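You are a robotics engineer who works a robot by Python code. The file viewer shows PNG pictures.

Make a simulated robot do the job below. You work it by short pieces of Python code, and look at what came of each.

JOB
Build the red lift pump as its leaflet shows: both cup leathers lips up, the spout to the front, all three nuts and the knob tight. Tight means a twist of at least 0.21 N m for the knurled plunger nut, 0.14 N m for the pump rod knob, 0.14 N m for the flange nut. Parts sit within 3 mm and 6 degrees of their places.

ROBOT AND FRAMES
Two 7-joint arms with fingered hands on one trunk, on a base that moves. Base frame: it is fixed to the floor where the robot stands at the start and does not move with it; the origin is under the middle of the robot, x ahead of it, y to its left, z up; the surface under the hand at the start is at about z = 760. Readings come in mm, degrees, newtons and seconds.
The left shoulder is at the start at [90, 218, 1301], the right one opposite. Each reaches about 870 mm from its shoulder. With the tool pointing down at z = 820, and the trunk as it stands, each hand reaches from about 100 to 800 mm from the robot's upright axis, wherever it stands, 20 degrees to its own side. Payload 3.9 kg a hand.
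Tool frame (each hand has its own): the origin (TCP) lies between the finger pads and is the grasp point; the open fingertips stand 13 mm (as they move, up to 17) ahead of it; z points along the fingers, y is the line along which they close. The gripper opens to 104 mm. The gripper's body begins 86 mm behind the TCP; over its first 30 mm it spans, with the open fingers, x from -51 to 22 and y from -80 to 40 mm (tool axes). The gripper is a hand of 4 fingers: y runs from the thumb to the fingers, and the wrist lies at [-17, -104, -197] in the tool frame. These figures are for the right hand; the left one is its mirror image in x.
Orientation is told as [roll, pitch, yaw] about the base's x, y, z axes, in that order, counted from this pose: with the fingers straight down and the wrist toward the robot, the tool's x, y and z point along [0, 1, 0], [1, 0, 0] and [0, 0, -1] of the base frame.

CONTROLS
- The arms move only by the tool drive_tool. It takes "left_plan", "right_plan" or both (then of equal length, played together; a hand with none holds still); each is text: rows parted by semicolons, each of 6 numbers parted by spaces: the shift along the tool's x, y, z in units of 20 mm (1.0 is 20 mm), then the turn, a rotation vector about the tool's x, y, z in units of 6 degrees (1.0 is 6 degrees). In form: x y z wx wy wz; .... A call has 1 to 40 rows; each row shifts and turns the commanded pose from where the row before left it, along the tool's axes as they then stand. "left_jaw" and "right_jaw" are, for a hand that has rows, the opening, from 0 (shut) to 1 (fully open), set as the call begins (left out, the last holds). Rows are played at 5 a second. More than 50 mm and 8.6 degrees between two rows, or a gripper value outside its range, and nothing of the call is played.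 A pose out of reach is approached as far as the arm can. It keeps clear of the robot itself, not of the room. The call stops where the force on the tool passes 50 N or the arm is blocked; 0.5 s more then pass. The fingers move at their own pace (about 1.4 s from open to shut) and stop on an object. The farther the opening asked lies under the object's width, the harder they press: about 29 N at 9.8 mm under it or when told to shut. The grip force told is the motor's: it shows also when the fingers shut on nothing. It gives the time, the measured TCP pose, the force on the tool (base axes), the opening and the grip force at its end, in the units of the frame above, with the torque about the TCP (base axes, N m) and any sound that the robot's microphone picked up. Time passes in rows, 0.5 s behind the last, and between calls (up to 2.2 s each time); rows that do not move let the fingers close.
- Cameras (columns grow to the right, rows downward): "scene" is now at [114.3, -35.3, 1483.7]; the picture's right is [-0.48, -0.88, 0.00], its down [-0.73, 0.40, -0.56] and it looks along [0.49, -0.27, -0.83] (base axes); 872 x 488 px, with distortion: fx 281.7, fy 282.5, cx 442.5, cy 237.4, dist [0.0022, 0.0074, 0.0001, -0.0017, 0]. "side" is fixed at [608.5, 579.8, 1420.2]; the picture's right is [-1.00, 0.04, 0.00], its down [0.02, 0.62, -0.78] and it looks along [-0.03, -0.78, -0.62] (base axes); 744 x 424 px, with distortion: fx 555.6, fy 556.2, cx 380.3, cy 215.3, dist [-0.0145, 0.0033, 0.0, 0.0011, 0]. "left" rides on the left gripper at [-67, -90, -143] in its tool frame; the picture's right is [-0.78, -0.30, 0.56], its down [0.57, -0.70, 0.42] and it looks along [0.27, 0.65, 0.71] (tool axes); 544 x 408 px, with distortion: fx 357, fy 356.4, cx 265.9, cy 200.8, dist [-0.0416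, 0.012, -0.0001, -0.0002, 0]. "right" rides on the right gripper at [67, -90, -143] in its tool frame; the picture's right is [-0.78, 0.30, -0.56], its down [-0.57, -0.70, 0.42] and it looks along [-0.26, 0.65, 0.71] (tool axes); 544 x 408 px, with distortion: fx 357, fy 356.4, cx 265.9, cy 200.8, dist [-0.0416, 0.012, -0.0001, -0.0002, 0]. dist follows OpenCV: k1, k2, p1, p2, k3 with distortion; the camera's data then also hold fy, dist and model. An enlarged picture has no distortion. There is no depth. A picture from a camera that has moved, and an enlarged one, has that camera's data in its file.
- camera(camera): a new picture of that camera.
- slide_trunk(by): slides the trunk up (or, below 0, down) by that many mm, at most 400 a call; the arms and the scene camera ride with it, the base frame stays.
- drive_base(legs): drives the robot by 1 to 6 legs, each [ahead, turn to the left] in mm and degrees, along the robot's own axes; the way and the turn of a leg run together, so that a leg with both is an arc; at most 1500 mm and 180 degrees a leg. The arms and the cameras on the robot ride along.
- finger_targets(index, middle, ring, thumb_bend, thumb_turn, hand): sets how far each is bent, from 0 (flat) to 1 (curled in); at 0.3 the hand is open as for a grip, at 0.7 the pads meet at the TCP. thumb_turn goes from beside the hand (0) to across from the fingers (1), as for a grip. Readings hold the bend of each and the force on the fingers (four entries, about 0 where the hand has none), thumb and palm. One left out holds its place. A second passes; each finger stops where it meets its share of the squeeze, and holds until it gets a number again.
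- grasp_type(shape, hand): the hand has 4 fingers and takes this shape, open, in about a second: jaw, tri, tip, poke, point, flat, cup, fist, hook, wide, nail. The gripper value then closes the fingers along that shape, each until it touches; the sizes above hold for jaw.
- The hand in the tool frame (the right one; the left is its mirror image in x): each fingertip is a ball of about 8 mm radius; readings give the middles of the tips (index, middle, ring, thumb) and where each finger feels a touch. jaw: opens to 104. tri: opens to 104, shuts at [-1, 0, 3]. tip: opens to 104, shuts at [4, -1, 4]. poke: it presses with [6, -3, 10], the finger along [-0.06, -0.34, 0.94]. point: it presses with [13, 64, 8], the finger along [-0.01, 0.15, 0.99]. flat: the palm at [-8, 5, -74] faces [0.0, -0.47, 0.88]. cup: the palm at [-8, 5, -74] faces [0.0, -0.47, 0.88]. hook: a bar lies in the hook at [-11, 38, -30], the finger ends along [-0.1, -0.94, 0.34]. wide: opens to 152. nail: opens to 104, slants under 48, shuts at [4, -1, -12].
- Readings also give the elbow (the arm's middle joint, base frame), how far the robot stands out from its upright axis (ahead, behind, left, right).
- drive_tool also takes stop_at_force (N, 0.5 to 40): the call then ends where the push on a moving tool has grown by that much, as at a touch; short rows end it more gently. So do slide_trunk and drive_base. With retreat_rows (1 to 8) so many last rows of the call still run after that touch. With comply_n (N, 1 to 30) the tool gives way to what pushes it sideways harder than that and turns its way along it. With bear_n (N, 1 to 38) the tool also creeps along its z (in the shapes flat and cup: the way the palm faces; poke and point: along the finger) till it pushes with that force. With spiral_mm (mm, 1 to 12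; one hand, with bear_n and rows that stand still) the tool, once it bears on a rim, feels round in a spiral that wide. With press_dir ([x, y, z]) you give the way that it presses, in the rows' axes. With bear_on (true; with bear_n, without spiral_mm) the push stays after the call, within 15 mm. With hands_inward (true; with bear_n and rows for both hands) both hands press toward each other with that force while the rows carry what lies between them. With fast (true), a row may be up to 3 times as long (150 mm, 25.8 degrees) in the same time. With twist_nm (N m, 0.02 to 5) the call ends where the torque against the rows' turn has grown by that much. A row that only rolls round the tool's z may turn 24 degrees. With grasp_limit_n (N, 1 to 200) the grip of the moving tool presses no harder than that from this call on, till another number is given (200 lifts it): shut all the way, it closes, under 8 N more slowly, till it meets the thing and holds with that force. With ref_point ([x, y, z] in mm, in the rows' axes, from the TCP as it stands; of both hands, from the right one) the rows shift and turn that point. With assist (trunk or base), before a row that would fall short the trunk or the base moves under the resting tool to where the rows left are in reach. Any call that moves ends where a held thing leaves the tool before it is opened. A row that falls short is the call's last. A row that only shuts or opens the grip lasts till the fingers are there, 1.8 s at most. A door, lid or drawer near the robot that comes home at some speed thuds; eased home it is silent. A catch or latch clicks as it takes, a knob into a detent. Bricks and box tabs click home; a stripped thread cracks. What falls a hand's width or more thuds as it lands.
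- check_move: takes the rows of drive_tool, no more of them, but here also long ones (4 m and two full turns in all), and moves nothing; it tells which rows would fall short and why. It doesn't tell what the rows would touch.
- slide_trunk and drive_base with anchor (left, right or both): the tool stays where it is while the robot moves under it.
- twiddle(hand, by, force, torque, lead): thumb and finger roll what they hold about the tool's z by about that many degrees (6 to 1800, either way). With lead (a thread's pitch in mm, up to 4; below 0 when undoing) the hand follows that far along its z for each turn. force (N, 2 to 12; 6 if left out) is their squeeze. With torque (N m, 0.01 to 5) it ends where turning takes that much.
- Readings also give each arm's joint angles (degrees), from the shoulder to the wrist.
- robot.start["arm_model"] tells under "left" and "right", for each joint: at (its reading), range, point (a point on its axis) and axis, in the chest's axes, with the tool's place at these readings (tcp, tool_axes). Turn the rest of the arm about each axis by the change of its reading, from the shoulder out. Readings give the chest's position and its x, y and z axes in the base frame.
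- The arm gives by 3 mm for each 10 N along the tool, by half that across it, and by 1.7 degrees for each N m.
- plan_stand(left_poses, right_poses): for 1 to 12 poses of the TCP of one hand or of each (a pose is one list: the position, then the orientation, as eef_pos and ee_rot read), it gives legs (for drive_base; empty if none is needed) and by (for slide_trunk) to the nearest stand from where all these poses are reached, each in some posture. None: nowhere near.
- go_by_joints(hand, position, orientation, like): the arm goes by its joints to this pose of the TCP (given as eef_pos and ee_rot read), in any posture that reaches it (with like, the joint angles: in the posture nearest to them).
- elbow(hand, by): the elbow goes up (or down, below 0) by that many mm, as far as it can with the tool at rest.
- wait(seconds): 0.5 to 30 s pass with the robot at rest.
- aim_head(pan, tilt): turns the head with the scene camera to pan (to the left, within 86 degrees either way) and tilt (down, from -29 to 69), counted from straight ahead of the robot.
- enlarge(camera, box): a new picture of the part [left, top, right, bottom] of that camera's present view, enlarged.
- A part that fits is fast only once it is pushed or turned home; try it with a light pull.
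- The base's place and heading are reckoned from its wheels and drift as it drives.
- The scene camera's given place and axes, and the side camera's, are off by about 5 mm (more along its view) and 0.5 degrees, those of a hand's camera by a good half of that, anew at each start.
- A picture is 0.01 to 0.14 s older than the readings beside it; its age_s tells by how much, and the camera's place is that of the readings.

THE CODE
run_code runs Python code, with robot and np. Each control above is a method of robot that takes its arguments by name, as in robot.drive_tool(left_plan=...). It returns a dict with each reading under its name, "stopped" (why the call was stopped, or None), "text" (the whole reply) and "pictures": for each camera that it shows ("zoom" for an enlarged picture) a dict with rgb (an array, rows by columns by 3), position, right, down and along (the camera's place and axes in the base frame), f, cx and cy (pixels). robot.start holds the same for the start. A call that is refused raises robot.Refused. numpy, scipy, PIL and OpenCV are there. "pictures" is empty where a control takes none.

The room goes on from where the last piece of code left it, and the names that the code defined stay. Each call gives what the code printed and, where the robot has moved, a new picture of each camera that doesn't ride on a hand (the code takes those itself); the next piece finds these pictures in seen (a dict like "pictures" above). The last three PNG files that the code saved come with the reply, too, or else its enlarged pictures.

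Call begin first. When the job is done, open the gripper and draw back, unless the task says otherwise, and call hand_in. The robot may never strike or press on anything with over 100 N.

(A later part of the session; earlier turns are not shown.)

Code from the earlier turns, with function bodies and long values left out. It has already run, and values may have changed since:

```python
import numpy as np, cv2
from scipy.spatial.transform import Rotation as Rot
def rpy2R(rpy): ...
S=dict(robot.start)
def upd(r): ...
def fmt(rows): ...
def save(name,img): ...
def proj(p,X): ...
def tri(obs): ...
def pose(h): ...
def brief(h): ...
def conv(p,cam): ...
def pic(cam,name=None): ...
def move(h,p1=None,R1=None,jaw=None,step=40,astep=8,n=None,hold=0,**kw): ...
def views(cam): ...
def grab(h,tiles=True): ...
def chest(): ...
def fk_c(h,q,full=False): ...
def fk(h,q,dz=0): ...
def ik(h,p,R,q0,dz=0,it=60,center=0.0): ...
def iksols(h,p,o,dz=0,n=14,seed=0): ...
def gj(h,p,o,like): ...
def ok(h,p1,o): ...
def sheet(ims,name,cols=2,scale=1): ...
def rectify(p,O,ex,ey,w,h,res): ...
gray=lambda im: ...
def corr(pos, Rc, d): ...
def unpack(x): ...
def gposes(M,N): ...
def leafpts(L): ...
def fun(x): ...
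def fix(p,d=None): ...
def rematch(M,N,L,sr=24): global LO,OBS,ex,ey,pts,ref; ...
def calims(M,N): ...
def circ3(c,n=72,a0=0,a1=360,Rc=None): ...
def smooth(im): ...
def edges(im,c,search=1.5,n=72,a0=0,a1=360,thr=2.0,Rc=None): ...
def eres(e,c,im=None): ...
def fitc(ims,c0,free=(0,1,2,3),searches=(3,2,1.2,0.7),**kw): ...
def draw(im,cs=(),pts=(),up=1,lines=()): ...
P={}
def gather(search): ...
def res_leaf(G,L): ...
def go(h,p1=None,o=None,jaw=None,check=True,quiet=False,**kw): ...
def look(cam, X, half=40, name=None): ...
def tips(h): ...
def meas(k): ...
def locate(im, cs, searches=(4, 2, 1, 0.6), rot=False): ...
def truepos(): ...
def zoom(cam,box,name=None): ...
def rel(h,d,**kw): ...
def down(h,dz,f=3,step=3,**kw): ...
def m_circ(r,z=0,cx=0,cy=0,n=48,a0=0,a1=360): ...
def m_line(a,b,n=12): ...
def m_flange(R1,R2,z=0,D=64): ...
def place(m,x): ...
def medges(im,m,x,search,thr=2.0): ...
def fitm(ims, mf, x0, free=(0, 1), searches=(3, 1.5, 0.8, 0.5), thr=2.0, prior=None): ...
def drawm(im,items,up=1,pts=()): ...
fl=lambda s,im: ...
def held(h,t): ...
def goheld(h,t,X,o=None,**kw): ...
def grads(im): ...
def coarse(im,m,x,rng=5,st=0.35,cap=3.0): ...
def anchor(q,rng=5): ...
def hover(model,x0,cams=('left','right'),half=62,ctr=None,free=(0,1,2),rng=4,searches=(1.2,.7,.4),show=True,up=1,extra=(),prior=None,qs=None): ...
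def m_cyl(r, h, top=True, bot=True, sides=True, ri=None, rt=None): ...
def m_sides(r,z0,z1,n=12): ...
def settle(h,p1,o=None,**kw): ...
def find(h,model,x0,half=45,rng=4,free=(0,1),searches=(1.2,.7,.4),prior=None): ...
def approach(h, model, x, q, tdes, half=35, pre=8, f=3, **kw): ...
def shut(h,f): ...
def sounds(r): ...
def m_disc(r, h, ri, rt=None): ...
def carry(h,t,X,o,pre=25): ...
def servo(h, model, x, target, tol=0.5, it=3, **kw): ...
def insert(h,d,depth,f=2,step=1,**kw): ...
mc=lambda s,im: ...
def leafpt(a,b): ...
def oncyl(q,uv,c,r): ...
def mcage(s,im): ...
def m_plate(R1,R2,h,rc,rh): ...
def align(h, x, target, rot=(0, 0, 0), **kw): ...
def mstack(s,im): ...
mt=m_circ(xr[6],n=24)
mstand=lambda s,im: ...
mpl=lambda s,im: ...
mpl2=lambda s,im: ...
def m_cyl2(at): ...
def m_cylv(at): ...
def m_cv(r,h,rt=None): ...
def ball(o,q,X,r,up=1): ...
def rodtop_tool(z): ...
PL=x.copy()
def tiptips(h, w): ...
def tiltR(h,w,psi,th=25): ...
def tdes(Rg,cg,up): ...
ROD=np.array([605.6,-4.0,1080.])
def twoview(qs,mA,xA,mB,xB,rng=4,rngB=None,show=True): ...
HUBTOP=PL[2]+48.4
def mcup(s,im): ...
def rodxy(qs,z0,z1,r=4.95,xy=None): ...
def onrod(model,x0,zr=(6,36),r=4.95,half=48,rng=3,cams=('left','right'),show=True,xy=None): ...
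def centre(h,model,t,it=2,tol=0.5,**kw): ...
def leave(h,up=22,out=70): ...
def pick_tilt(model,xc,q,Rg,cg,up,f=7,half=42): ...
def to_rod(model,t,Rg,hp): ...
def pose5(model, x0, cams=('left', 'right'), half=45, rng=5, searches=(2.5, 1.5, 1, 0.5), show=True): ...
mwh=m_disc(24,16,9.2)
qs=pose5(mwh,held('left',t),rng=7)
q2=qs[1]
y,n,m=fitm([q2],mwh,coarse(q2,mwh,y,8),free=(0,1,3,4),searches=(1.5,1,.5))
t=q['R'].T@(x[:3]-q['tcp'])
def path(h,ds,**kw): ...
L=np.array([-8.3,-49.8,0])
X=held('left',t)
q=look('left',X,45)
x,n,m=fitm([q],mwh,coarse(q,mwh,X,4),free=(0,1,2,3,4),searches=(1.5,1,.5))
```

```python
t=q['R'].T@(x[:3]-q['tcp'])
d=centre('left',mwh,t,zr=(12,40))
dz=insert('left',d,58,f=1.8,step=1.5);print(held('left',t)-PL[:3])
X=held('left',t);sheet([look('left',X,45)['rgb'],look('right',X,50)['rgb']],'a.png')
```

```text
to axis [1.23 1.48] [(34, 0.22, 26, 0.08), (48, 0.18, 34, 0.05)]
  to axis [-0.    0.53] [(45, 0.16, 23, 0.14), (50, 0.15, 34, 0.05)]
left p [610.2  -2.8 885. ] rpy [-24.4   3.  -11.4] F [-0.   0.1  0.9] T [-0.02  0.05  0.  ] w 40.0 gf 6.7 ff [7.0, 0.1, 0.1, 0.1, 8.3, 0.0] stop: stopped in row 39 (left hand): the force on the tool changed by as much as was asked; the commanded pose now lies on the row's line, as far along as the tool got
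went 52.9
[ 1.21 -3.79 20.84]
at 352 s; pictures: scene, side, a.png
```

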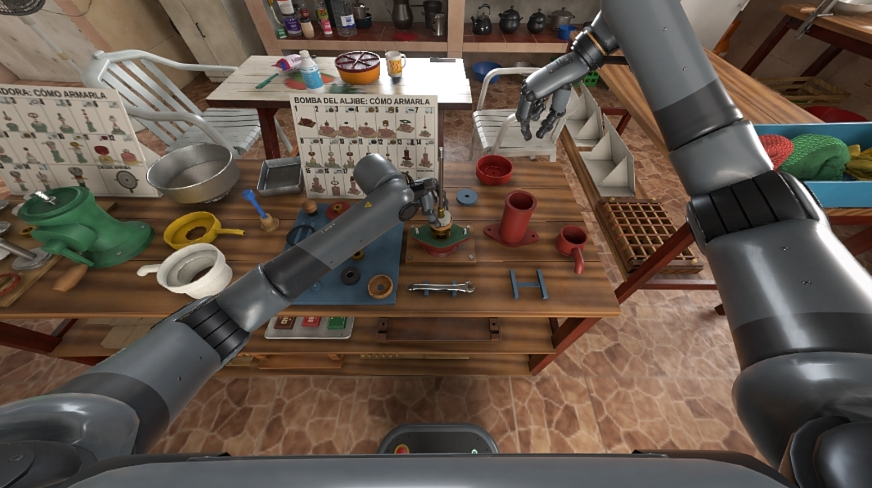

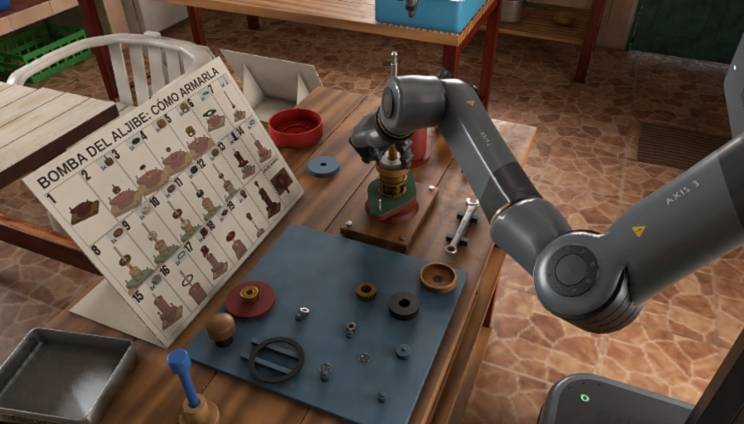

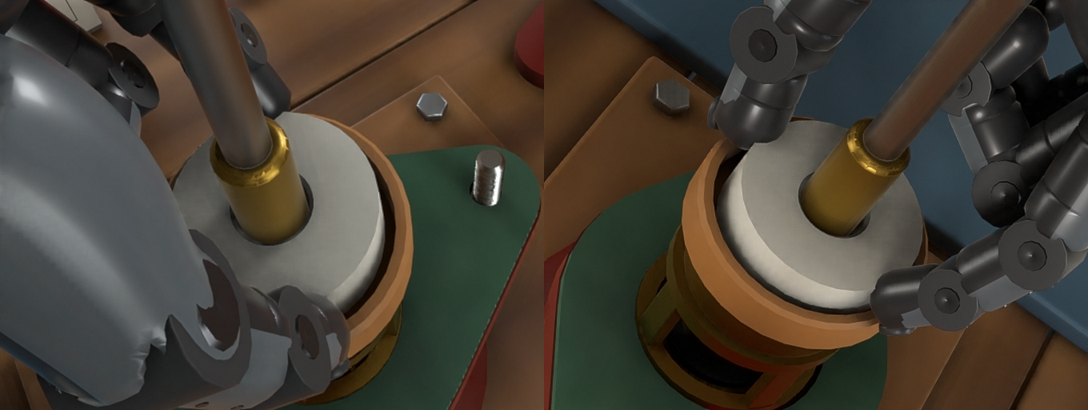

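```python
r=go('left',jaw=0.6,check=False,hold=2);sounds(r)
leave('left')
mwt=lambda s,im: np.vstack([m_circ(24),m_circ(9.2,n=16)])
x,qs=hover(mwt,PL[:3]+[0,0,19],half=80,rng=3,free=(0,1,2,3,4));print('above body',x[2]-PL[2])
Rg,cg=tiltR('left',60.8,-40)
goheld('left',cg,[520,130,905],Rg,jaw=0.74,quiet=True);goheld('left',cg,[466,145,860],Rg,quiet=True);goheld('left',cg,[466,145,820],Rg,hold=1,step=15)
xc,q=find('left',mcup,[466.1,145.3,783],45);save('b.png',drawm(q,[(mcup,xc)]))
```

```text
left p [612.1  -1.6 883.6] rpy [-24.5   2.9 -11.4] F [-0.2  0.8 -0.2] T [-0.01 -0.03  0.02] w 66.8 gf 0.0 ff [0.1, 0.0, 0.0, 0.1, 0.0, 0.1] stop: None
  left anch (array([-2.2,  0.9,  0.1]), 58, 0.15) off [ 0.38 -0.75 70.18] 31 0.18
  right anch (array([-2.7, -0.3, -1.7]), 76, 0.14) off [-0.09 -0.53 70.18] 42 0.07
  ray miss [0.2, 0.2]  joint off [ 0.03 -0.68 70.38] [-0.1   0.17  0.  ] 69 0.13
above body 19.199153448171614
left p [468.7 151.4 822.8] rpy [-24.7   2.9 -32.6] F [ 0.1  1.2 -0.7] T [ 0.01  0.   -0.03] w 78.6 gf 0.1 ff [0.0, 0.1, 0.0, 0.1, 0.0, 0.1] stop: None
  found [465.89 145.28 783.     0.     0.     0.  ] 75 0.09 in tool [10.42  3.35 37.95]
at 360 s; pictures: scene, side, a.png, b.png
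```

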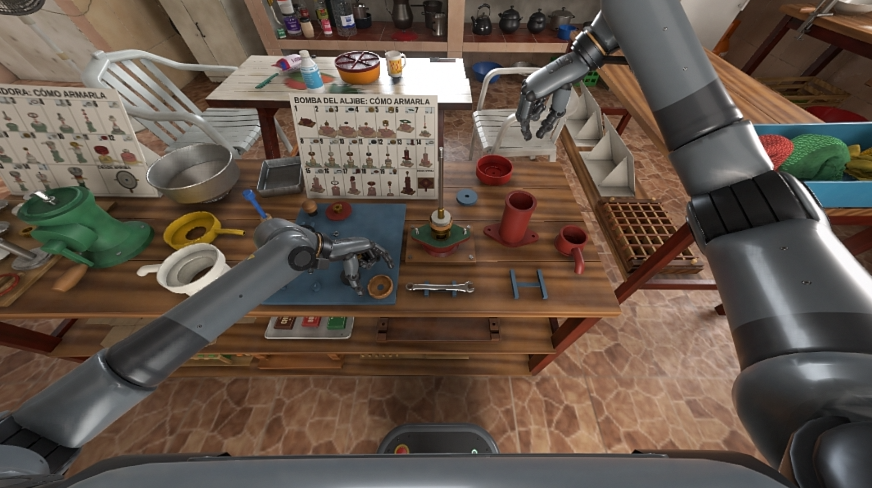

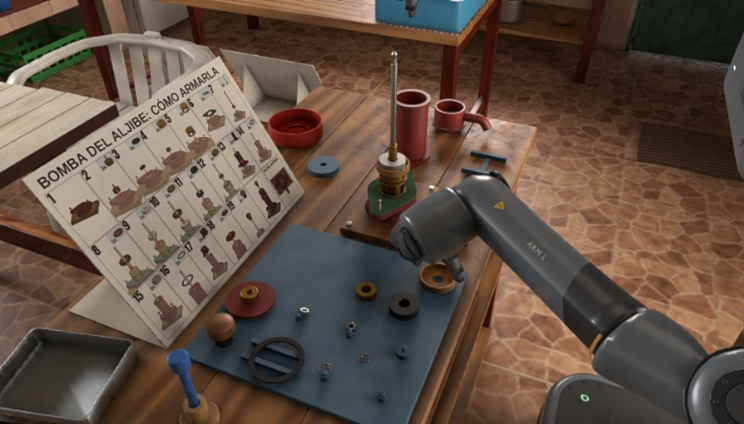

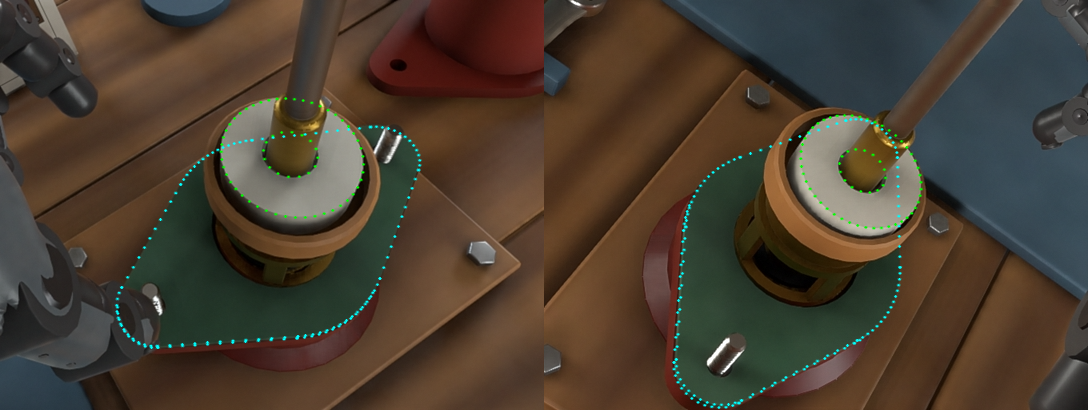

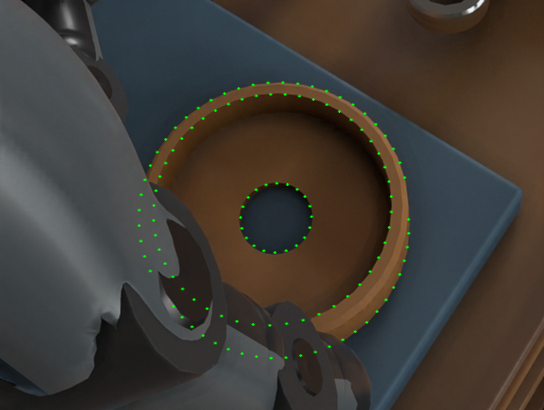

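```python
def glide(h,p1=None,R1=None,v=20,av=6,hold=1,quiet=False,check=True,**kw):
    p,R=pose(h);p1=p if p1 is None else np.array(p1,float);R1=R if R1 is None else (rpy2R(R1) if np.ndim(R1)==1 else R1)
    if check and not ok(h,p1,R1): raise RuntimeError('not in reach')
    d=p1-p;rv=Rot.from_matrix(R.T@R1).as_rotvec()
    n=int(min(38,max(3,np.ceil(1.5*np.linalg.norm(d)/v),np.ceil(1.5*np.degrees(np.linalg.norm(rv))/av))))
    s=np.linspace(0,1,n+1);s=s*s*(3-2*s);rows=[];Rk=R.copy()
    for k in np.diff(s):
        rows.append(np.r_[Rk.T@d*k/20,np.degrees(rv)*k/6]);Rk=Rk@Rot.from_rotvec(rv*k).as_matrix()
    r=upd(robot.drive_tool(**{h+'_plan':fmt(rows+[np.zeros(6)]*hold)},**kw))
    if not quiet: brief(h)
    sounds(r)
    if r.get('stopped') and 'stop_at_force' not in kw: raise RuntimeError(r['stopped'])
    return r
def glideheld(h,t,X,R=None,**kw):
    R=pose(h)[1] if R is None else (rpy2R(R) if np.ndim(R)==1 else R)
    return glide(h,np.array(X,float)-R@np.array(t,float),R,**kw)
def inhand(h,model,t,half=42):
    X=held(h,t);q=look(h,X,half)
    if hasattr(model,'at'): model.at=X
    x,n,m=fitm([q],model,coarse(q,model,X,4),free=(0,1,2,3,4),searches=(1.5,1,.5));t2=q['R'].T@(x[:3]-q['tcp']);print('  in hand',t2,'moved',t2-t,'tilt',x[3:5],n,m);return t2,x,q
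def to_rod(model,t,Rg,hp):
    X=held('left',t);glideheld('left',t,[X[0]*0.5+290,max(X[1],150),930],Rg,quiet=True);inhand('left',model,t)
    glideheld('left',t,ROD+[0,110,hp+16],Rg,quiet=True)
    glideheld('left',t,ROD+[10,50,hp+12],Rg,hold=2);t,x,q=inhand('left',model,t)
    c=(ROD+held('left',t))/2
    return twoview([look('left',c,55),look('right',c,55)],mt,ROD,model,held('left',t),rng=6)-ROD,t
t,x1=pick_tilt(mcup,xc,q,Rg,cg,3.4)
Rg,cg=tiltR('left',60.8,-20)
off,t=to_rod(mcup,t,Rg,12.5)
```

```text
found [466.42 144.98 783.     0.     0.     0.  ] 67 0.09 in tool [-2.77 -1.29  7.69]
left p [471.6 150.1 780.6] rpy [-24.4   2.9 -33.2] F [-0.  -0.2 -0.7] T [-0.02 -0.04  0.  ] w 78.6 gf 0.0 ff [0.1, 0.1, 0.0, 0.0, 0.0, 0.0] stop: None
left p [472.  150.3 781.1] rpy [-24.4   2.9 -33.2] F [-0.8 -0.5  1.5] T [ 0.02  0.04 -0.02] w 57.2 gf 6.6 ff [5.2, 0.0, 0.0, 0.0, 5.8, 0.0] stop: None
[[-10.0, 33.3, 4.5], [10.9, -3.7, -49.4], [29.4, -7.5, -57.6], [0.0, -38.5, 2.3]]
  found [466.29 145.46 783.     0.     0.     0.  ] 67 0.11 in tool [-6.89 -2.26  1.46]
left p [470.1 150.1 806.5] rpy [-24.4   2.9 -33.2] F [ 0.9 -0.1  0.1] T [ 0.04 -0.01 -0.04] w 57.0 gf 7.5 ff [6.3, 0.0, 0.0, 0.1, 6.3, 0.0] stop: None
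  found [464.69 145.98 808.13  -0.73  -0.07   0.  ] 70 0.09 in tool [-6.89 -2.82  0.45]
  pinch - part [ 0.02  0.81 -2.69]
  in hand [-7.03 -2.81 -0.15] moved [-0.14  0.   -0.59] tilt [-0.76 -0.1 ] 68 0.1
left p [ 619.7   49.3 1100.7] rpy [-24.7   2.8 -12.8] F [ 0.2  0.1 -0.5] T [-0.01 -0.    0.  ] w 55.3 gf 7.5 ff [6.6, 0.0, 0.1, 0.0, 6.6, 0.1] stop: None
  in hand [-6.99 -2.46  0.25] moved [-0.1   0.35 -0.2 ] tilt [-0.7  -0.12] 63 0.12
  left [ 2.8 -2.2] 23 0.06 53 0.18 [ 8.68 49.92 23.51]
  right [2.3 3.8] 24 0.07 39 0.35 [ 9.41 50.4  23.51]
  off [ 9.05 49.93 23.52] [0.34, 0.34]
at 373 s; pictures: scene, side, b.png, a.png
```

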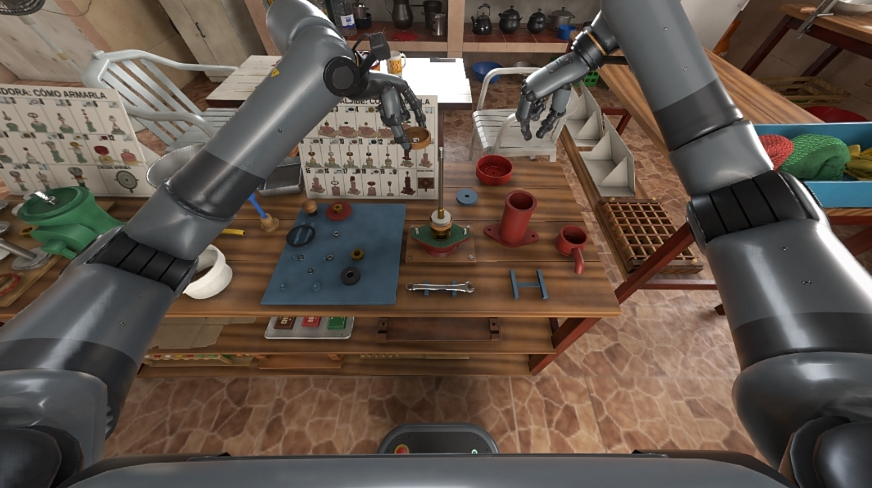

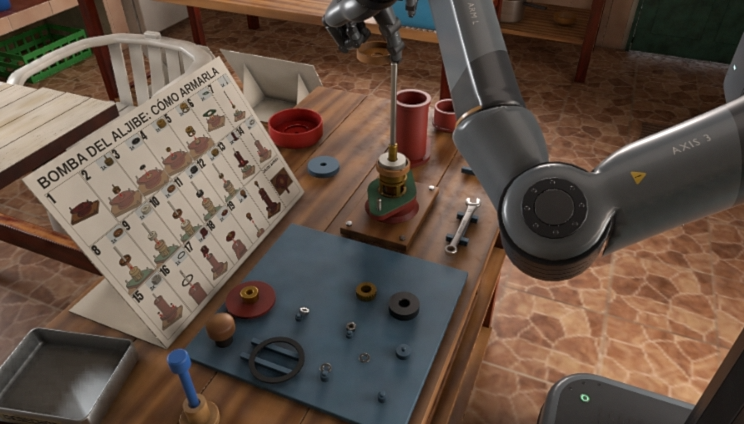

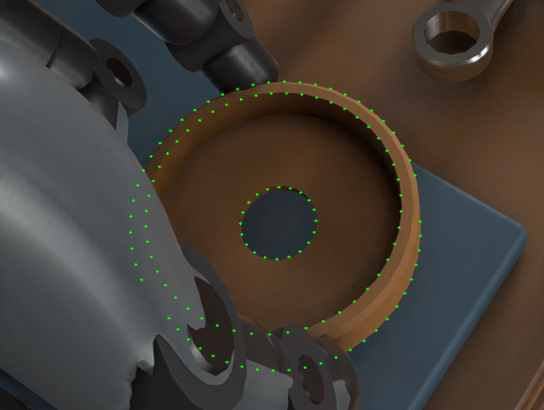

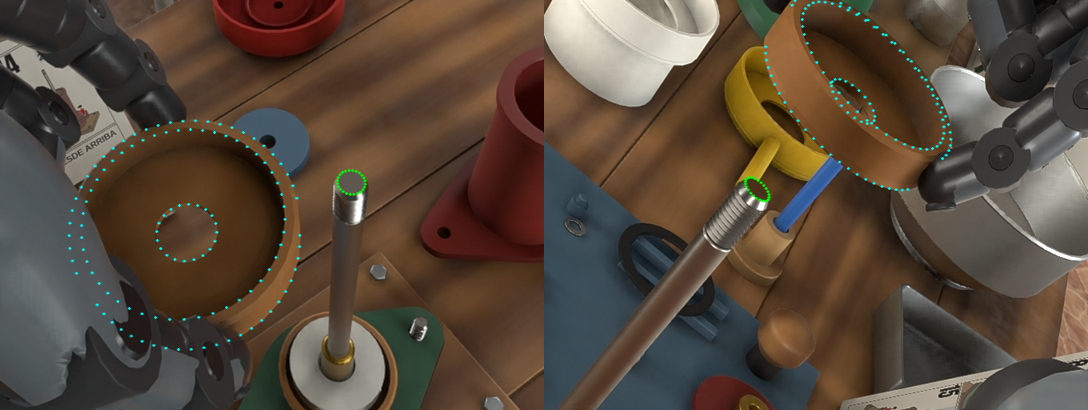

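```python
def thread_on(model,t,off,hp,zr=(8,36)):
    glide('left',pose('left')[0]+[-off[0],-off[1],0],v=14,hold=2,quiet=True)
    dz=insert('left',[0,0],off[2]+12,f=2,step=3)
    assert dz>off[2]+7
    d=onrod(model,held('left',t),zr=(-50,-28),show=False,cams=('right',))
    p=pose('left')[0];glide('left',p+[0,0,HUBTOP+hp+7-held('left',t)[2]],v=14,hold=2)
    t,x,q=inhand('left',model,t)
    return t,centre('left',model,t,zr=zr)
t,d=thread_on(mcup,t,off,12.5)
dz=insert('left',d,40,f=1.8,step=1.2);print(held('left',t)-PL[:3])
X=held('left',t);sheet([look('left',X,45)['rgb'],look('right',X,50)['rgb']],'a.png')
```

```text
left p [ 608.9    1.1 1066.2] rpy [-24.7   2.6 -12.7] F [ 0.1 -0.5 -0.5] T [-0.01 -0.03 -0.01] w 56.0 gf 6.8 ff [6.3, 0.0, 0.0, 0.1, 6.5, 0.1] stop: None
went 34.7
  to axis [ 1.01 -0.08] [(66, 0.14, 41, 0.04)]
left p [608.4   1.3 926.8] rpy [-24.7   2.6 -12.7] F [0.8 1.2 0.1] T [ 0.    0.02 -0.01] w 56.0 gf 7.5 ff [6.5, 0.0, 0.0, 0.1, 6.4, 0.0] stop: None
  in hand [-6.92 -2.51  0.65] moved [ 0.06 -0.05  0.4 ] tilt [-1.29 -0.11] 58 0.1
  to axis [ 1.76 -0.19] [(46, 0.18, 42, 0.01), (68, 0.14, 41, 0.03)]
  to axis [ 0.09 -0.1 ] [(56, 0.1, 42, 0.03), (72, 0.14, 41, 0.03)]
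left p [611.3   0.3 922.6] rpy [-24.7   2.7 -12.8] F [-1.4  0.2  0.8] T [0.01 0.01 0.02] w 56.0 gf 6.9 ff [6.1, 0.0, 0.0, 0.0, 6.8, 0.0] stop: stopped in row 8 (left hand): the force on the tool changed by as much as was asked; the commanded pose now lies on the row's line, as far along as the tool got
went 5.3
[ 2.13 -1.8  61.63]
at 384 s; pictures: scene, side, a.png
```

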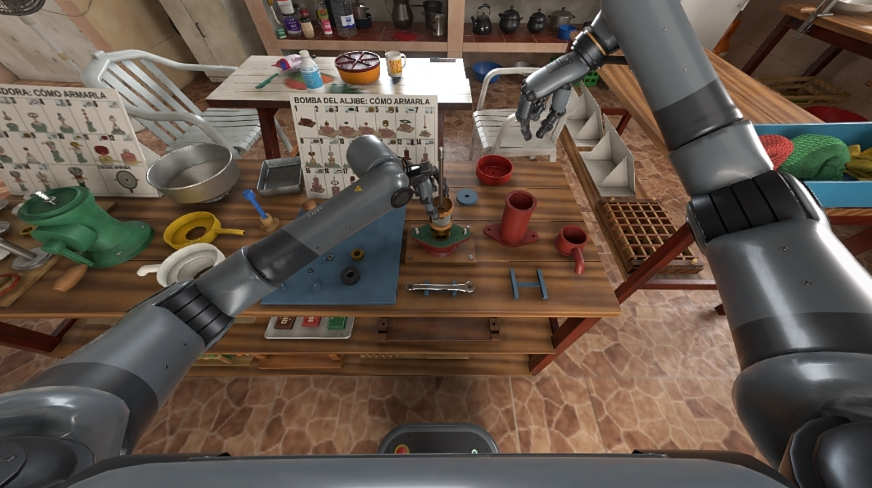

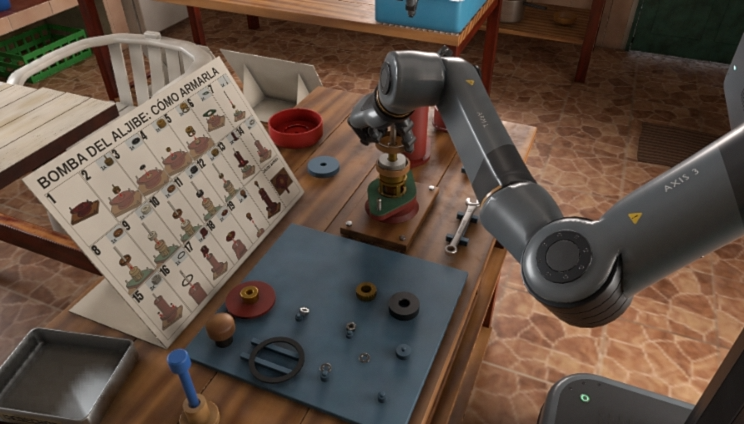

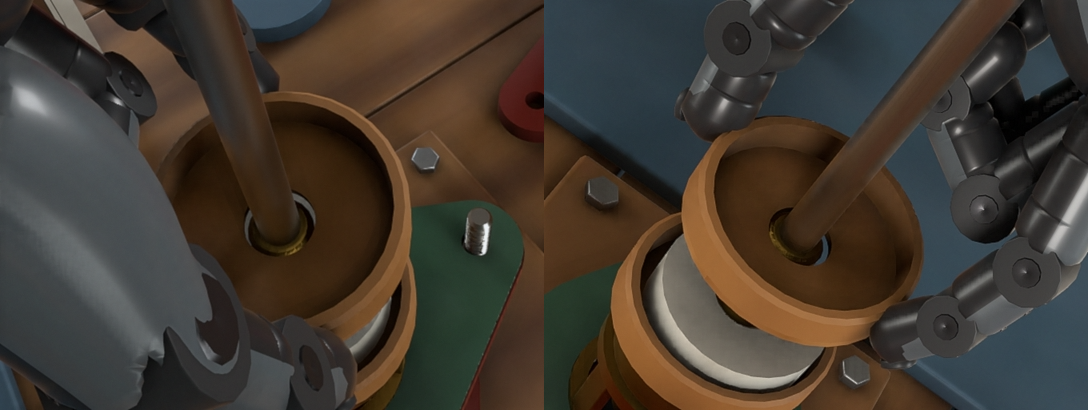

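```python
d=onrod(mcup,held('left',t),zr=(8,36),show=False)
rel('left',[d[0],d[1],2],hold=1);t,x,q=inhand('left',mcup,t)
d=centre('left',mcup,t,zr=(8,36),it=1)
dz=insert('left',d,36,f=2.2,step=1.0);print(held('left',t)-PL[:3])
X=held('left',t);sheet([look('left',X,45)['rgb'],look('right',X,50)['rgb']],'a.png')
```

```text
to axis [-0.39  0.34] [(53, 0.13, 41, 0.02), (68, 0.15, 40, 0.03)]
left p [611.9   0.9 924.4] rpy [-24.7   2.5 -12.9] F [ 0.5  0.6 -0.4] T [0.01 0.01 0.02] w 56.0 gf 6.9 ff [6.5, 0.1, 0.0, 0.0, 6.4, 0.0] stop: None
  in hand [-7.   -2.54  0.6 ] moved [-0.08 -0.02 -0.05] tilt [-0.63 -0.76] 62 0.09
  to axis [-1.11 -1.02] [(57, 0.07, 42, 0.02), (68, 0.15, 41, 0.03)]
  to axis [0.28 0.93] [(47, 0.13, 41, 0.02), (61, 0.14, 40, 0.03)]
left p [608.9   0.7 892.5] rpy [-24.6   2.6 -12.7] F [1.6 0.7 1. ] T [0.01 0.02 0.01] w 57.5 gf 7.1 ff [6.3, 0.0, 0.1, 0.0, 6.0, 0.0] stop: stopped in row 35 (left hand): the force on the tool changed by as much as was asked; the commanded pose now lies on the row's line, as far along as the tool got
went 30.3
[-0.39 -1.43 31.59]
at 393 s; pictures: scene, side, a.png
```

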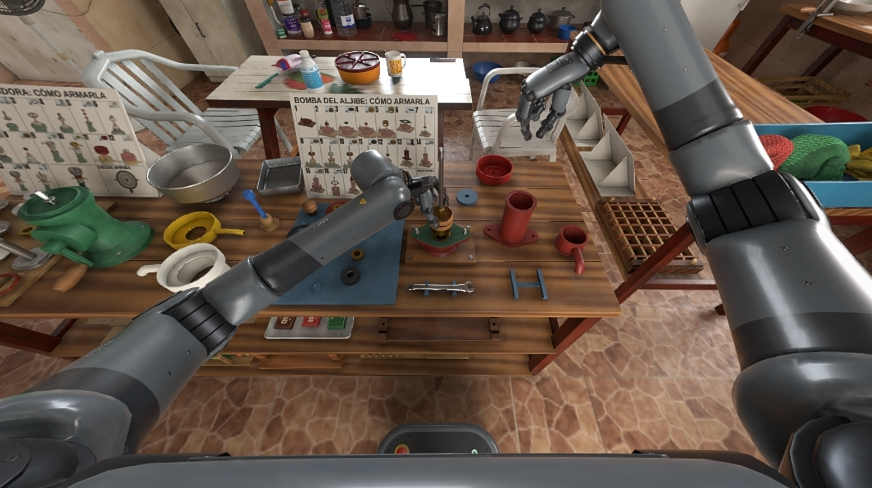

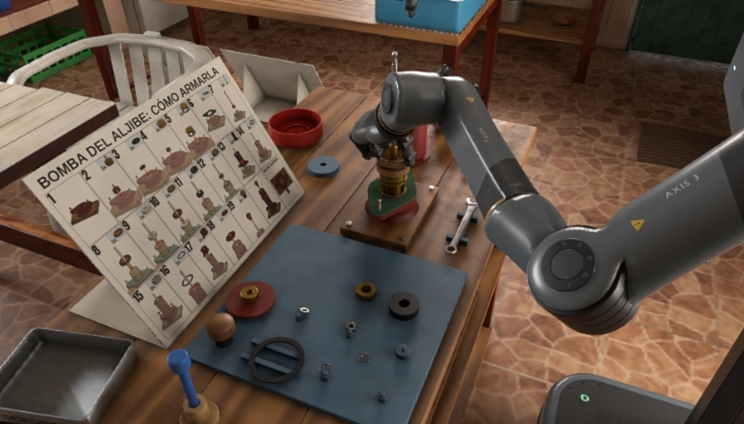

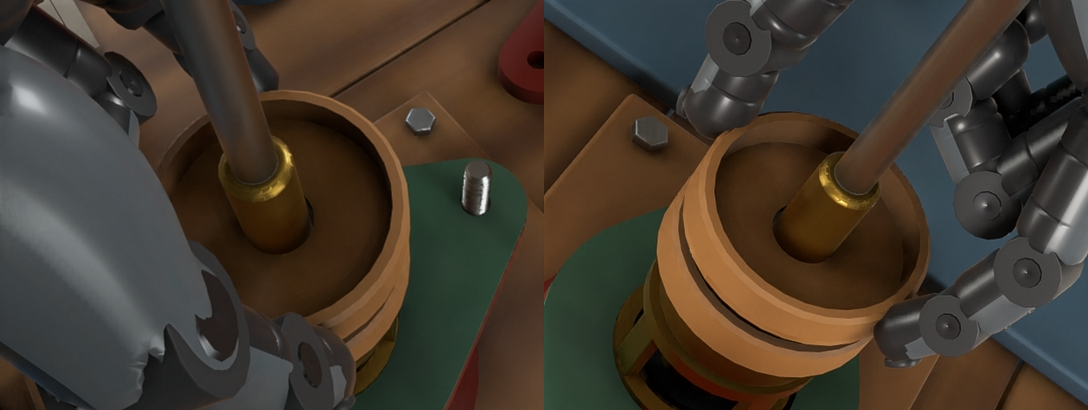

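```python
r=go('left',jaw=0.74,check=False,hold=2);sounds(r)
leave('left')
mcup.at=PL[:3];x,qs=hover(mcup,PL[:3]+[0,0,31.7],half=85,rng=3,free=(0,1,2,3,4),show=False);print('above body',x[2]-PL[2])
Rg,cg=tiltR('left',48,-35)
goheld('left',cg,[530,180,915],Rg,jaw=0.6,quiet=True);goheld('left',cg,[495.6,224.8,860],Rg,quiet=True);goheld('left',cg,[495.6,224.8,820],Rg,hold=1,step=15)
mbk=m_disc(23.9,14,9.2)
xc,q=find('left',mbk,P['black'][:3],40)
t,x1=pick_tilt(mbk,xc,q,Rg,cg,4.5,f=8)
Rg,cg=tiltR('left',48,-20)
off,t=to_rod(mbk,t,Rg,14)
```

```text
left p [608.9   0.4 892.2] rpy [-24.7   2.6 -12.8] F [-0.5  0.6  0. ] T [0.04 0.02 0.03] w 75.1 gf 0.0 ff [0.0, 0.0, 0.1, 0.0, 0.1, 0.1] stop: None
  left anch (array([-2.6,  0.4,  1.6]), 66, 0.14) off [-1.31 -0.54 82.88] 50 0.23
  right anch (array([-2.2,  0.2, -1.9]), 77, 0.13) off [-1.44 -0.16 82.88] 66 0.15
  ray miss [0.02, 0.02]  joint off [-1.44 -0.56 83.42] [-0.07 -0.49  0.  ] 135 0.15
above body 32.23576066793032
left p [498.4 229.3 821.6] rpy [-24.7   3.2 -26.7] F [-0.1 -0.5  0.5] T [0.01 0.01 0.01] w 62.0 gf 0.0 ff [0.0, 0.0, 0.1, 0.0, 0.0, 0.0] stop: None
  found [496.12 224.34 784.3    0.     0.     0.  ] 50 0.15 in tool [11.24  1.87 35.85]
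  found [495.28 224.15 784.3    0.     0.     0.  ] 61 0.09 in tool [-2.33 -0.65  6.16]
left p [498.  229.1 782.5] rpy [-24.8   3.1 -26.5] F [-0.1 -0.6  0.1] T [ 0.02 -0.01 -0.03] w 62.0 gf 0.1 ff [0.0, 0.1, 0.1, 0.1, 0.1, 0.1] stop: None
left p [498.  229.1 782.7] rpy [-24.7   3.2 -26.6] F [ 0.5 -0.4  0.4] T [0.03 0.03 0.01] w 43.2 gf 8.4 ff [6.6, 0.0, 0.0, 0.1, 6.4, 0.0] stop: None
[[-9.0, 26.2, 4.2], [10.3, -2.8, -49.2], [30.4, -6.2, -56.7], [1.1, -32.4, 3.3]]
  found [494.68 226.7  784.3    0.     0.     0.  ] 54 0.13 in tool [-5.33 -2.4  -0.31]
left p [499.  230.7 805.1] rpy [-24.6   3.2 -26.6] F [ 1.   0.5 -0.4] T [-0.02 -0.01 -0.02] w 42.1 gf 7.7 ff [7.3, 0.0, 0.0, 0.1, 7.2, 0.1] stop: None
  found [494.78 227.51 807.73   0.47  -0.55   0.  ] 62 0.08 in tool [-5.06 -2.42 -0.07]
  pinch - part [-0.94  0.02 -4.22]
  in hand [-4.87 -2.22  0.31] moved [0.19 0.2  0.37] tilt [ 0.29 -0.81] 56 0.11
left p [ 620.4   51.4 1104.5] rpy [-24.6   3.4 -11.4] F [-0.3  0.2  0. ] T [ 0.02 -0.02  0.  ] w 41.8 gf 7.8 ff [7.3, 0.0, 0.0, 0.0, 7.2, 0.0] stop: None
  in hand [-5.07 -2.23  0.06] moved [-0.    0.19  0.12] tilt [0.88 0.05] 67 0.11
  left [-0.  -0.7] 23 0.08 59 0.11 [ 9.57 52.87 26.69]
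  right [1.7 3.5] 24 0.08 67 0.12 [ 9.93 52.07 26.69]
  off [ 9.89 52.84 26.34] [0.13, 0.13]
at 414 s; pictures: scene, side, b.png, a.png
```

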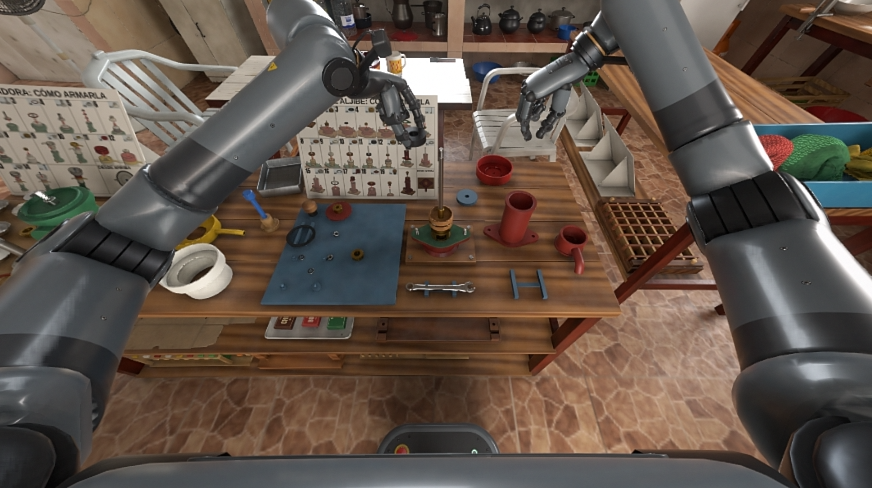

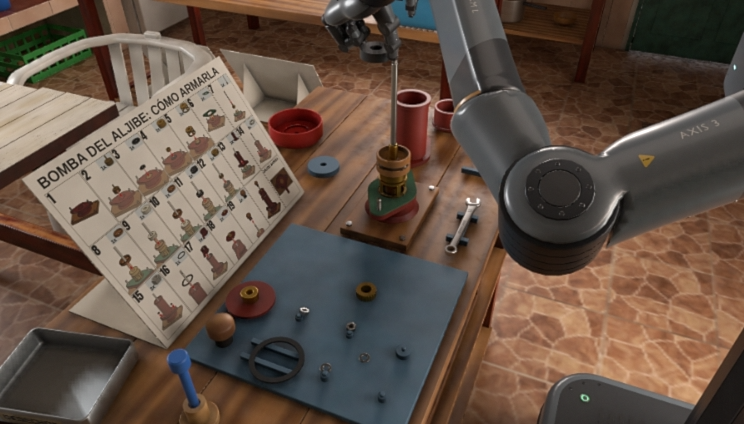

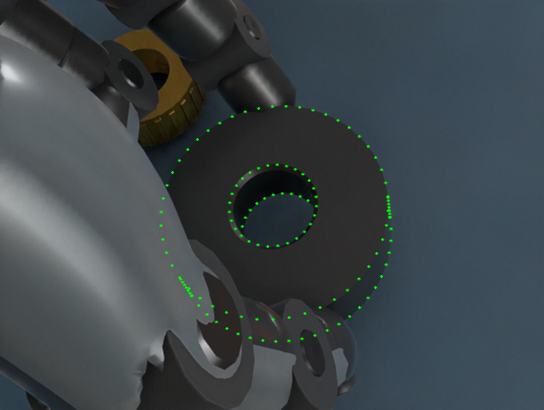

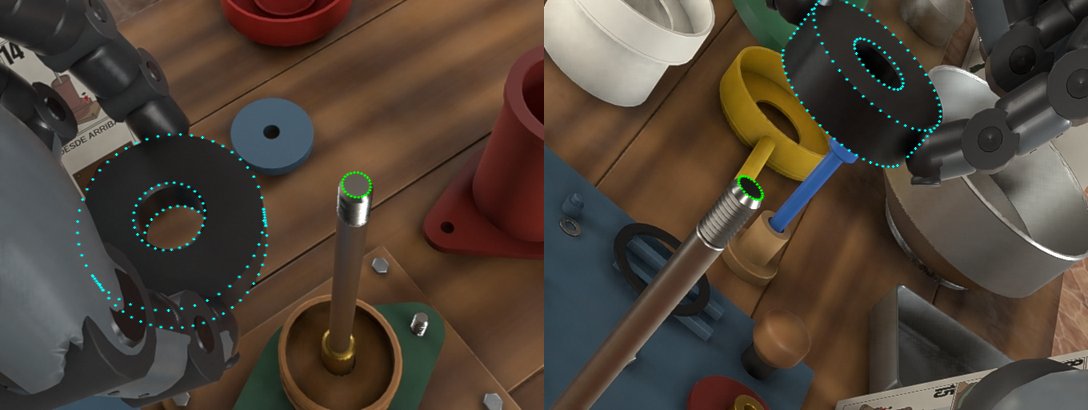

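```python
t,d=thread_on(mbk,t,off,14,zr=(10,38))
dz=insert('left',d,34,f=2.2,step=1.0);print(held('left',t)-PL[:3])
X=held('left',t);sheet([look('left',X,45)['rgb'],look('right',X,50)['rgb']],'a.png')
```

```text
left p [ 612.2   -2.6 1064.1] rpy [-24.6   3.4 -11.4] F [-0.2  0.1  0. ] T [0.04 0.02 0.02] w 41.8 gf 7.7 ff [7.2, 0.0, 0.0, 0.1, 7.2, 0.0] stop: None
went 38.6
  to axis [-1.89  0.17] [(63, 0.15, 39, 0.04)]
left p [612.3  -2.  930.7] rpy [-24.6   3.4 -11.4] F [-0.2  0.9 -0.7] T [-0.   -0.02  0.02] w 41.8 gf 8.1 ff [7.1, 0.0, 0.0, 0.0, 7.2, 0.0] stop: None
  in hand [-4.98 -2.2   0.23] moved [0.09 0.03 0.17] tilt [ 0.78 -0.17] 60 0.12
  to axis [-0.98  1.16] [(55, 0.13, 36, 0.05), (62, 0.14, 40, 0.03)]
  to axis [-0.27 -0.08] [(45, 0.12, 36, 0.03), (74, 0.13, 40, 0.03)]
left p [610.3  -1.8 903.8] rpy [-24.6   3.4 -11.4] F [ 0.1 -0.3  1.1] T [ 0.    0.02 -0.01] w 41.8 gf 8.1 ff [7.0, 0.0, 0.0, 0.0, 8.6, 0.0] stop: stopped in row 33 (left hand): the force on the tool changed by as much as was asked; the commanded pose now lies on the row's line, as far along as the tool got
went 27.8
[ 1.93 -2.15 42.41]
at 430 s; pictures: scene, side, a.png
```

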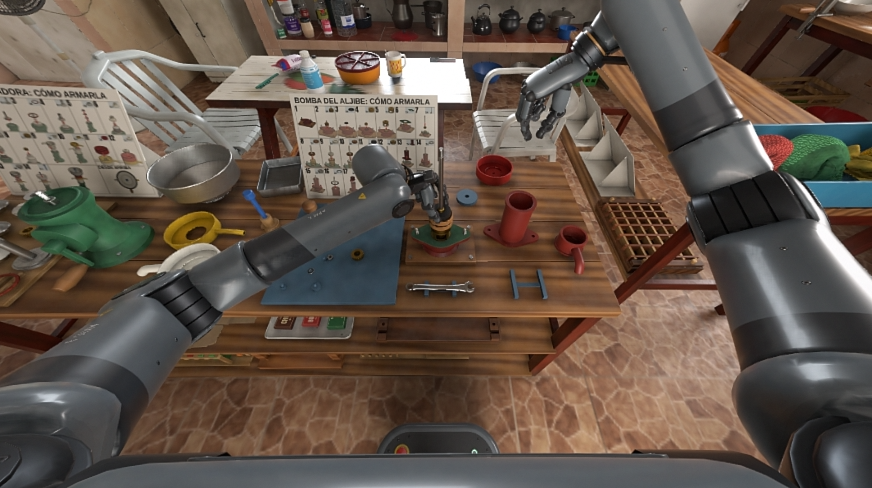

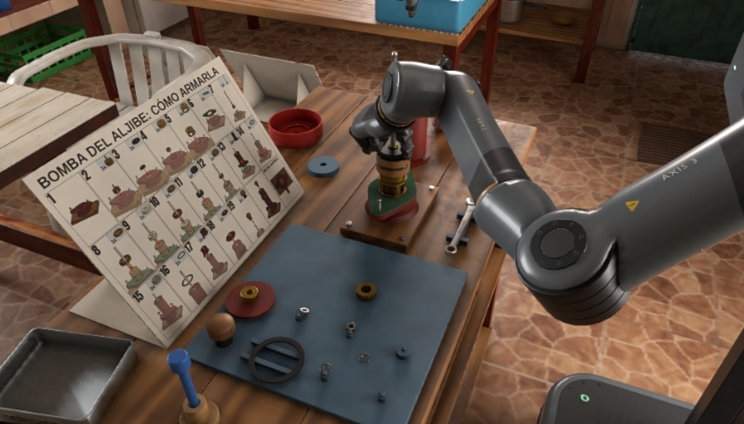

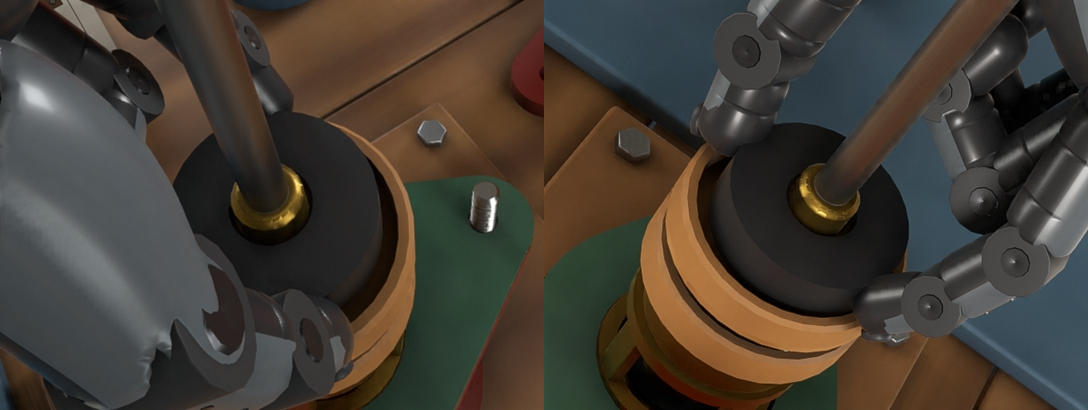

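```python
rel('left',[0,0,0.8],quiet=True)
r=go('left',jaw=0.6,check=False,hold=2);sounds(r)
leave('left')
x,qs=hover(mwt,PL[:3]+[0,0,36],half=85,rng=3,free=(0,1,2,3,4));print('above body',x[2]-PL[2]);FOL=x.copy()
Rg,cg=tiltR('left',31,-20)
goheld('left',cg,[561.5,200,915],Rg,jaw=0.44,quiet=True);goheld('left',cg,[561.5,219,850],Rg,quiet=True);goheld('left',cg,[561.5,219,815],Rg,hold=1,step=15)
mkn=m_disc(15.7,12.7,8.27,rt=15.2)
xc,q=find('left',mkn,P['knurl'][:3],28)
sheet([q['rgb'],drawm(q,[(mkn,xc)])],'b.png')
```

```text
left p [610.2  -3.1 903.9] rpy [-24.6   3.4 -11.4] F [-0.6  0.2  0. ] T [-0.01  0.02  0.04] w 63.2 gf 0.0 ff [0.1, 0.1, 0.1, 0.1, 0.0, 0.1] stop: None
  left anch (array([-0.9,  1.1, -0. ]), 57, 0.18) off [ 0.23  0.02 87.18] 46 0.07
  right anch (array([-2.2, -0. , -1.6]), 84, 0.13) off [-0.06  0.08 87.18] 36 0.08
  ray miss [0.13, 0.13]  joint off [ 0.18  0.02 87.24] [-0.16  0.26  0.  ] 78 0.12
above body 36.051905456800455
left p [563.6 224.2 815.9] rpy [-24.2   4.1  -8.7] F [ 0.9 -0.  -0.5] T [-0.    0.01  0.  ] w 45.6 gf 0.1 ff [0.0, 0.0, 0.1, 0.1, 0.0, 0.0] stop: None
  found [562.12 218.4  783.11   0.     0.     0.  ] 50 0.19 in tool [ 7.27  1.71 32.95]
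at 438 s; pictures: scene, side, a.png, b.png
```

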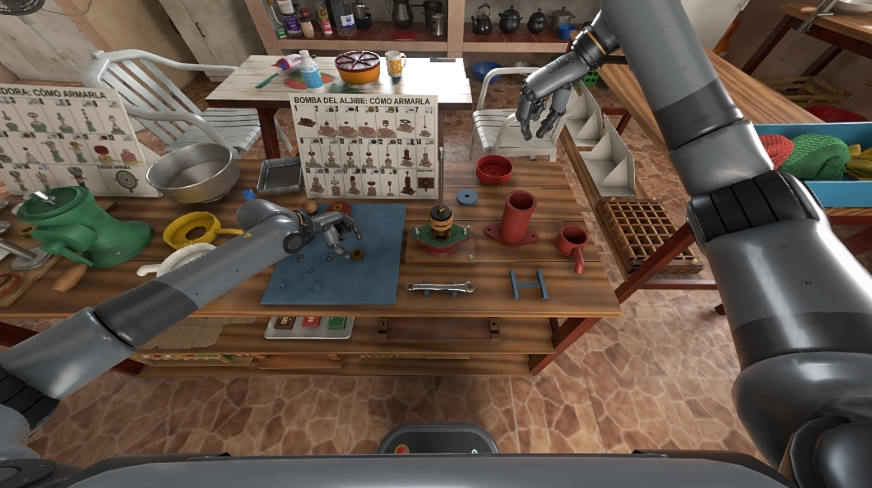

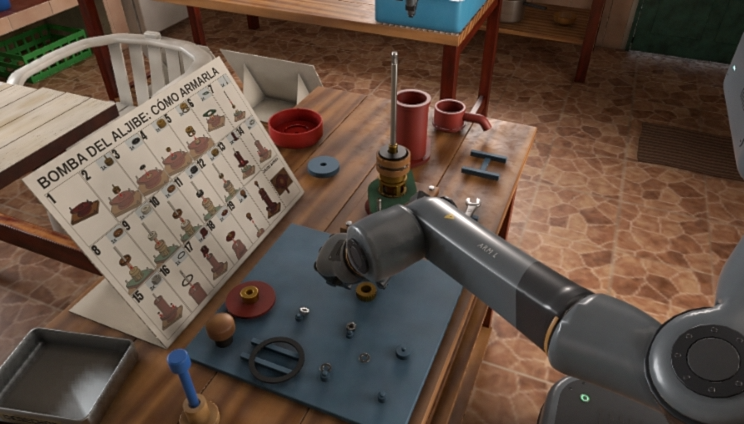

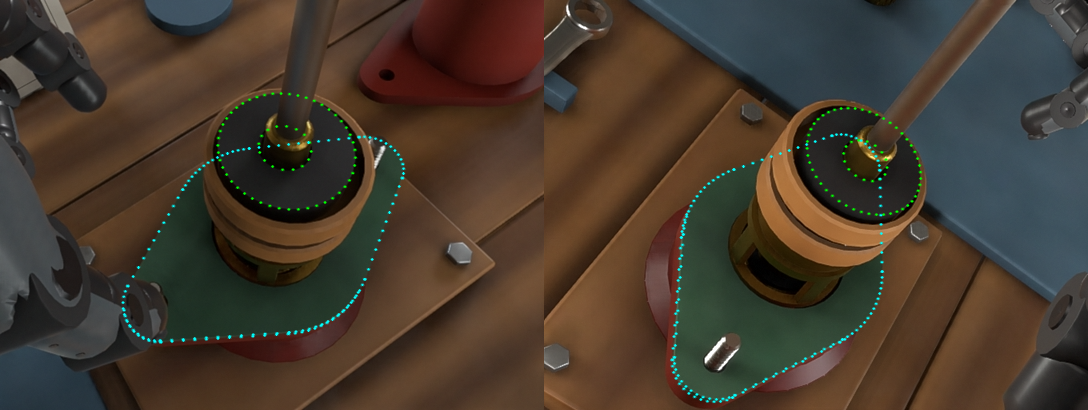

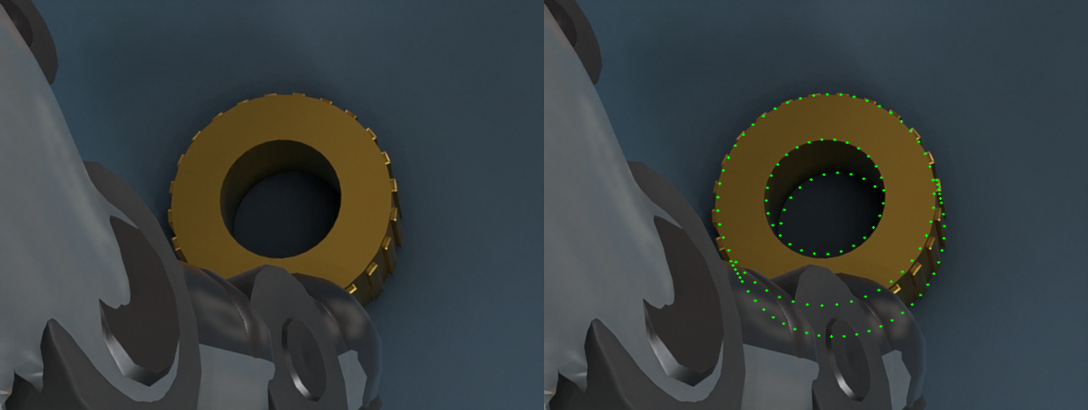

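```python
mkn=m_disc(15.6,12.3,8.35,rt=15.3)
t,x1=pick_tilt(mkn,xc,q,Rg,cg,3.6,f=9,half=30)
off,t=to_rod(mkn,t,Rg,12.5)
```

```text
found [562.18 220.19 783.11   0.     0.     0.  ] 59 0.17 in tool [-2.45 -1.97  7.4 ]
left p [563.3 225.9 782.4] rpy [-24.2   3.6  -8.7] F [-0.2  0.2  2. ] T [-0.04 -0.05  0.01] w 45.1 gf 0.1 ff [1.3, 0.1, 0.0, 0.0, 0.1, 0.1] stop: None
left p [563.5 224.2 782.8] rpy [-24.2   3.8  -8.7] F [-1.6  0.7  2.9] T [-0.01  0.07 -0.03] w 20.5 gf 6.4 ff [2.3, 0.0, 0.0, 0.1, 4.3, 0.0] stop: None
[[-7.2, 18.8, 5.3], [11.9, -4.2, -45.8], [30.9, -6.7, -53.9], [-0.2, -24.1, 4.6]]
  found [560.49 219.8  783.11   0.     0.     0.  ] 61 0.14 in tool [-5.01 -1.69  1.54]
left p [562.7 225.  804.3] rpy [-24.1   3.7  -8.7] F [ 1.3  1.2 -0.2] T [-0.02 -0.04  0.02] w 24.2 gf 4.6 ff [3.7, 0.0, 0.1, 0.0, 3.7, 0.1] stop: None
  found [561.26 220.51 805.05  -0.41  -0.51   0.  ] 71 0.08 in tool [-4.52 -0.8   1.44]
  pinch - part [-1.87 -0.01 -3.18]
  in hand [-5.37 -2.31 -0.65] moved [-0.85 -1.5  -2.09] tilt [-1.38 -0.17] 75 0.12
left p [ 619.4   51.5 1104.7] rpy [-24.5   3.7  -8.6] F [-0.1 -0.2  0.1] T [0.02 0.01 0.01] w 26.0 gf 4.5 ff [4.0, 0.1, 0.1, 0.0, 4.0, 0.0] stop: None
  in hand [-5.93 -3.58 -1.87] moved [-1.41 -2.78 -3.31] tilt [-3.31  0.96] 70 0.13
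  left [ 2.2 -1.8] 20 0.06 48 0.23 [ 9.49 53.37 29.08]
  right [1.9 3.7] 24 0.05 37 0.28 [ 9.95 48.35 29.08]
  off [10.41 53.24 27.26] [0.03, 0.03]
at 451 s; pictures: scene, side, b.png, a.png
```

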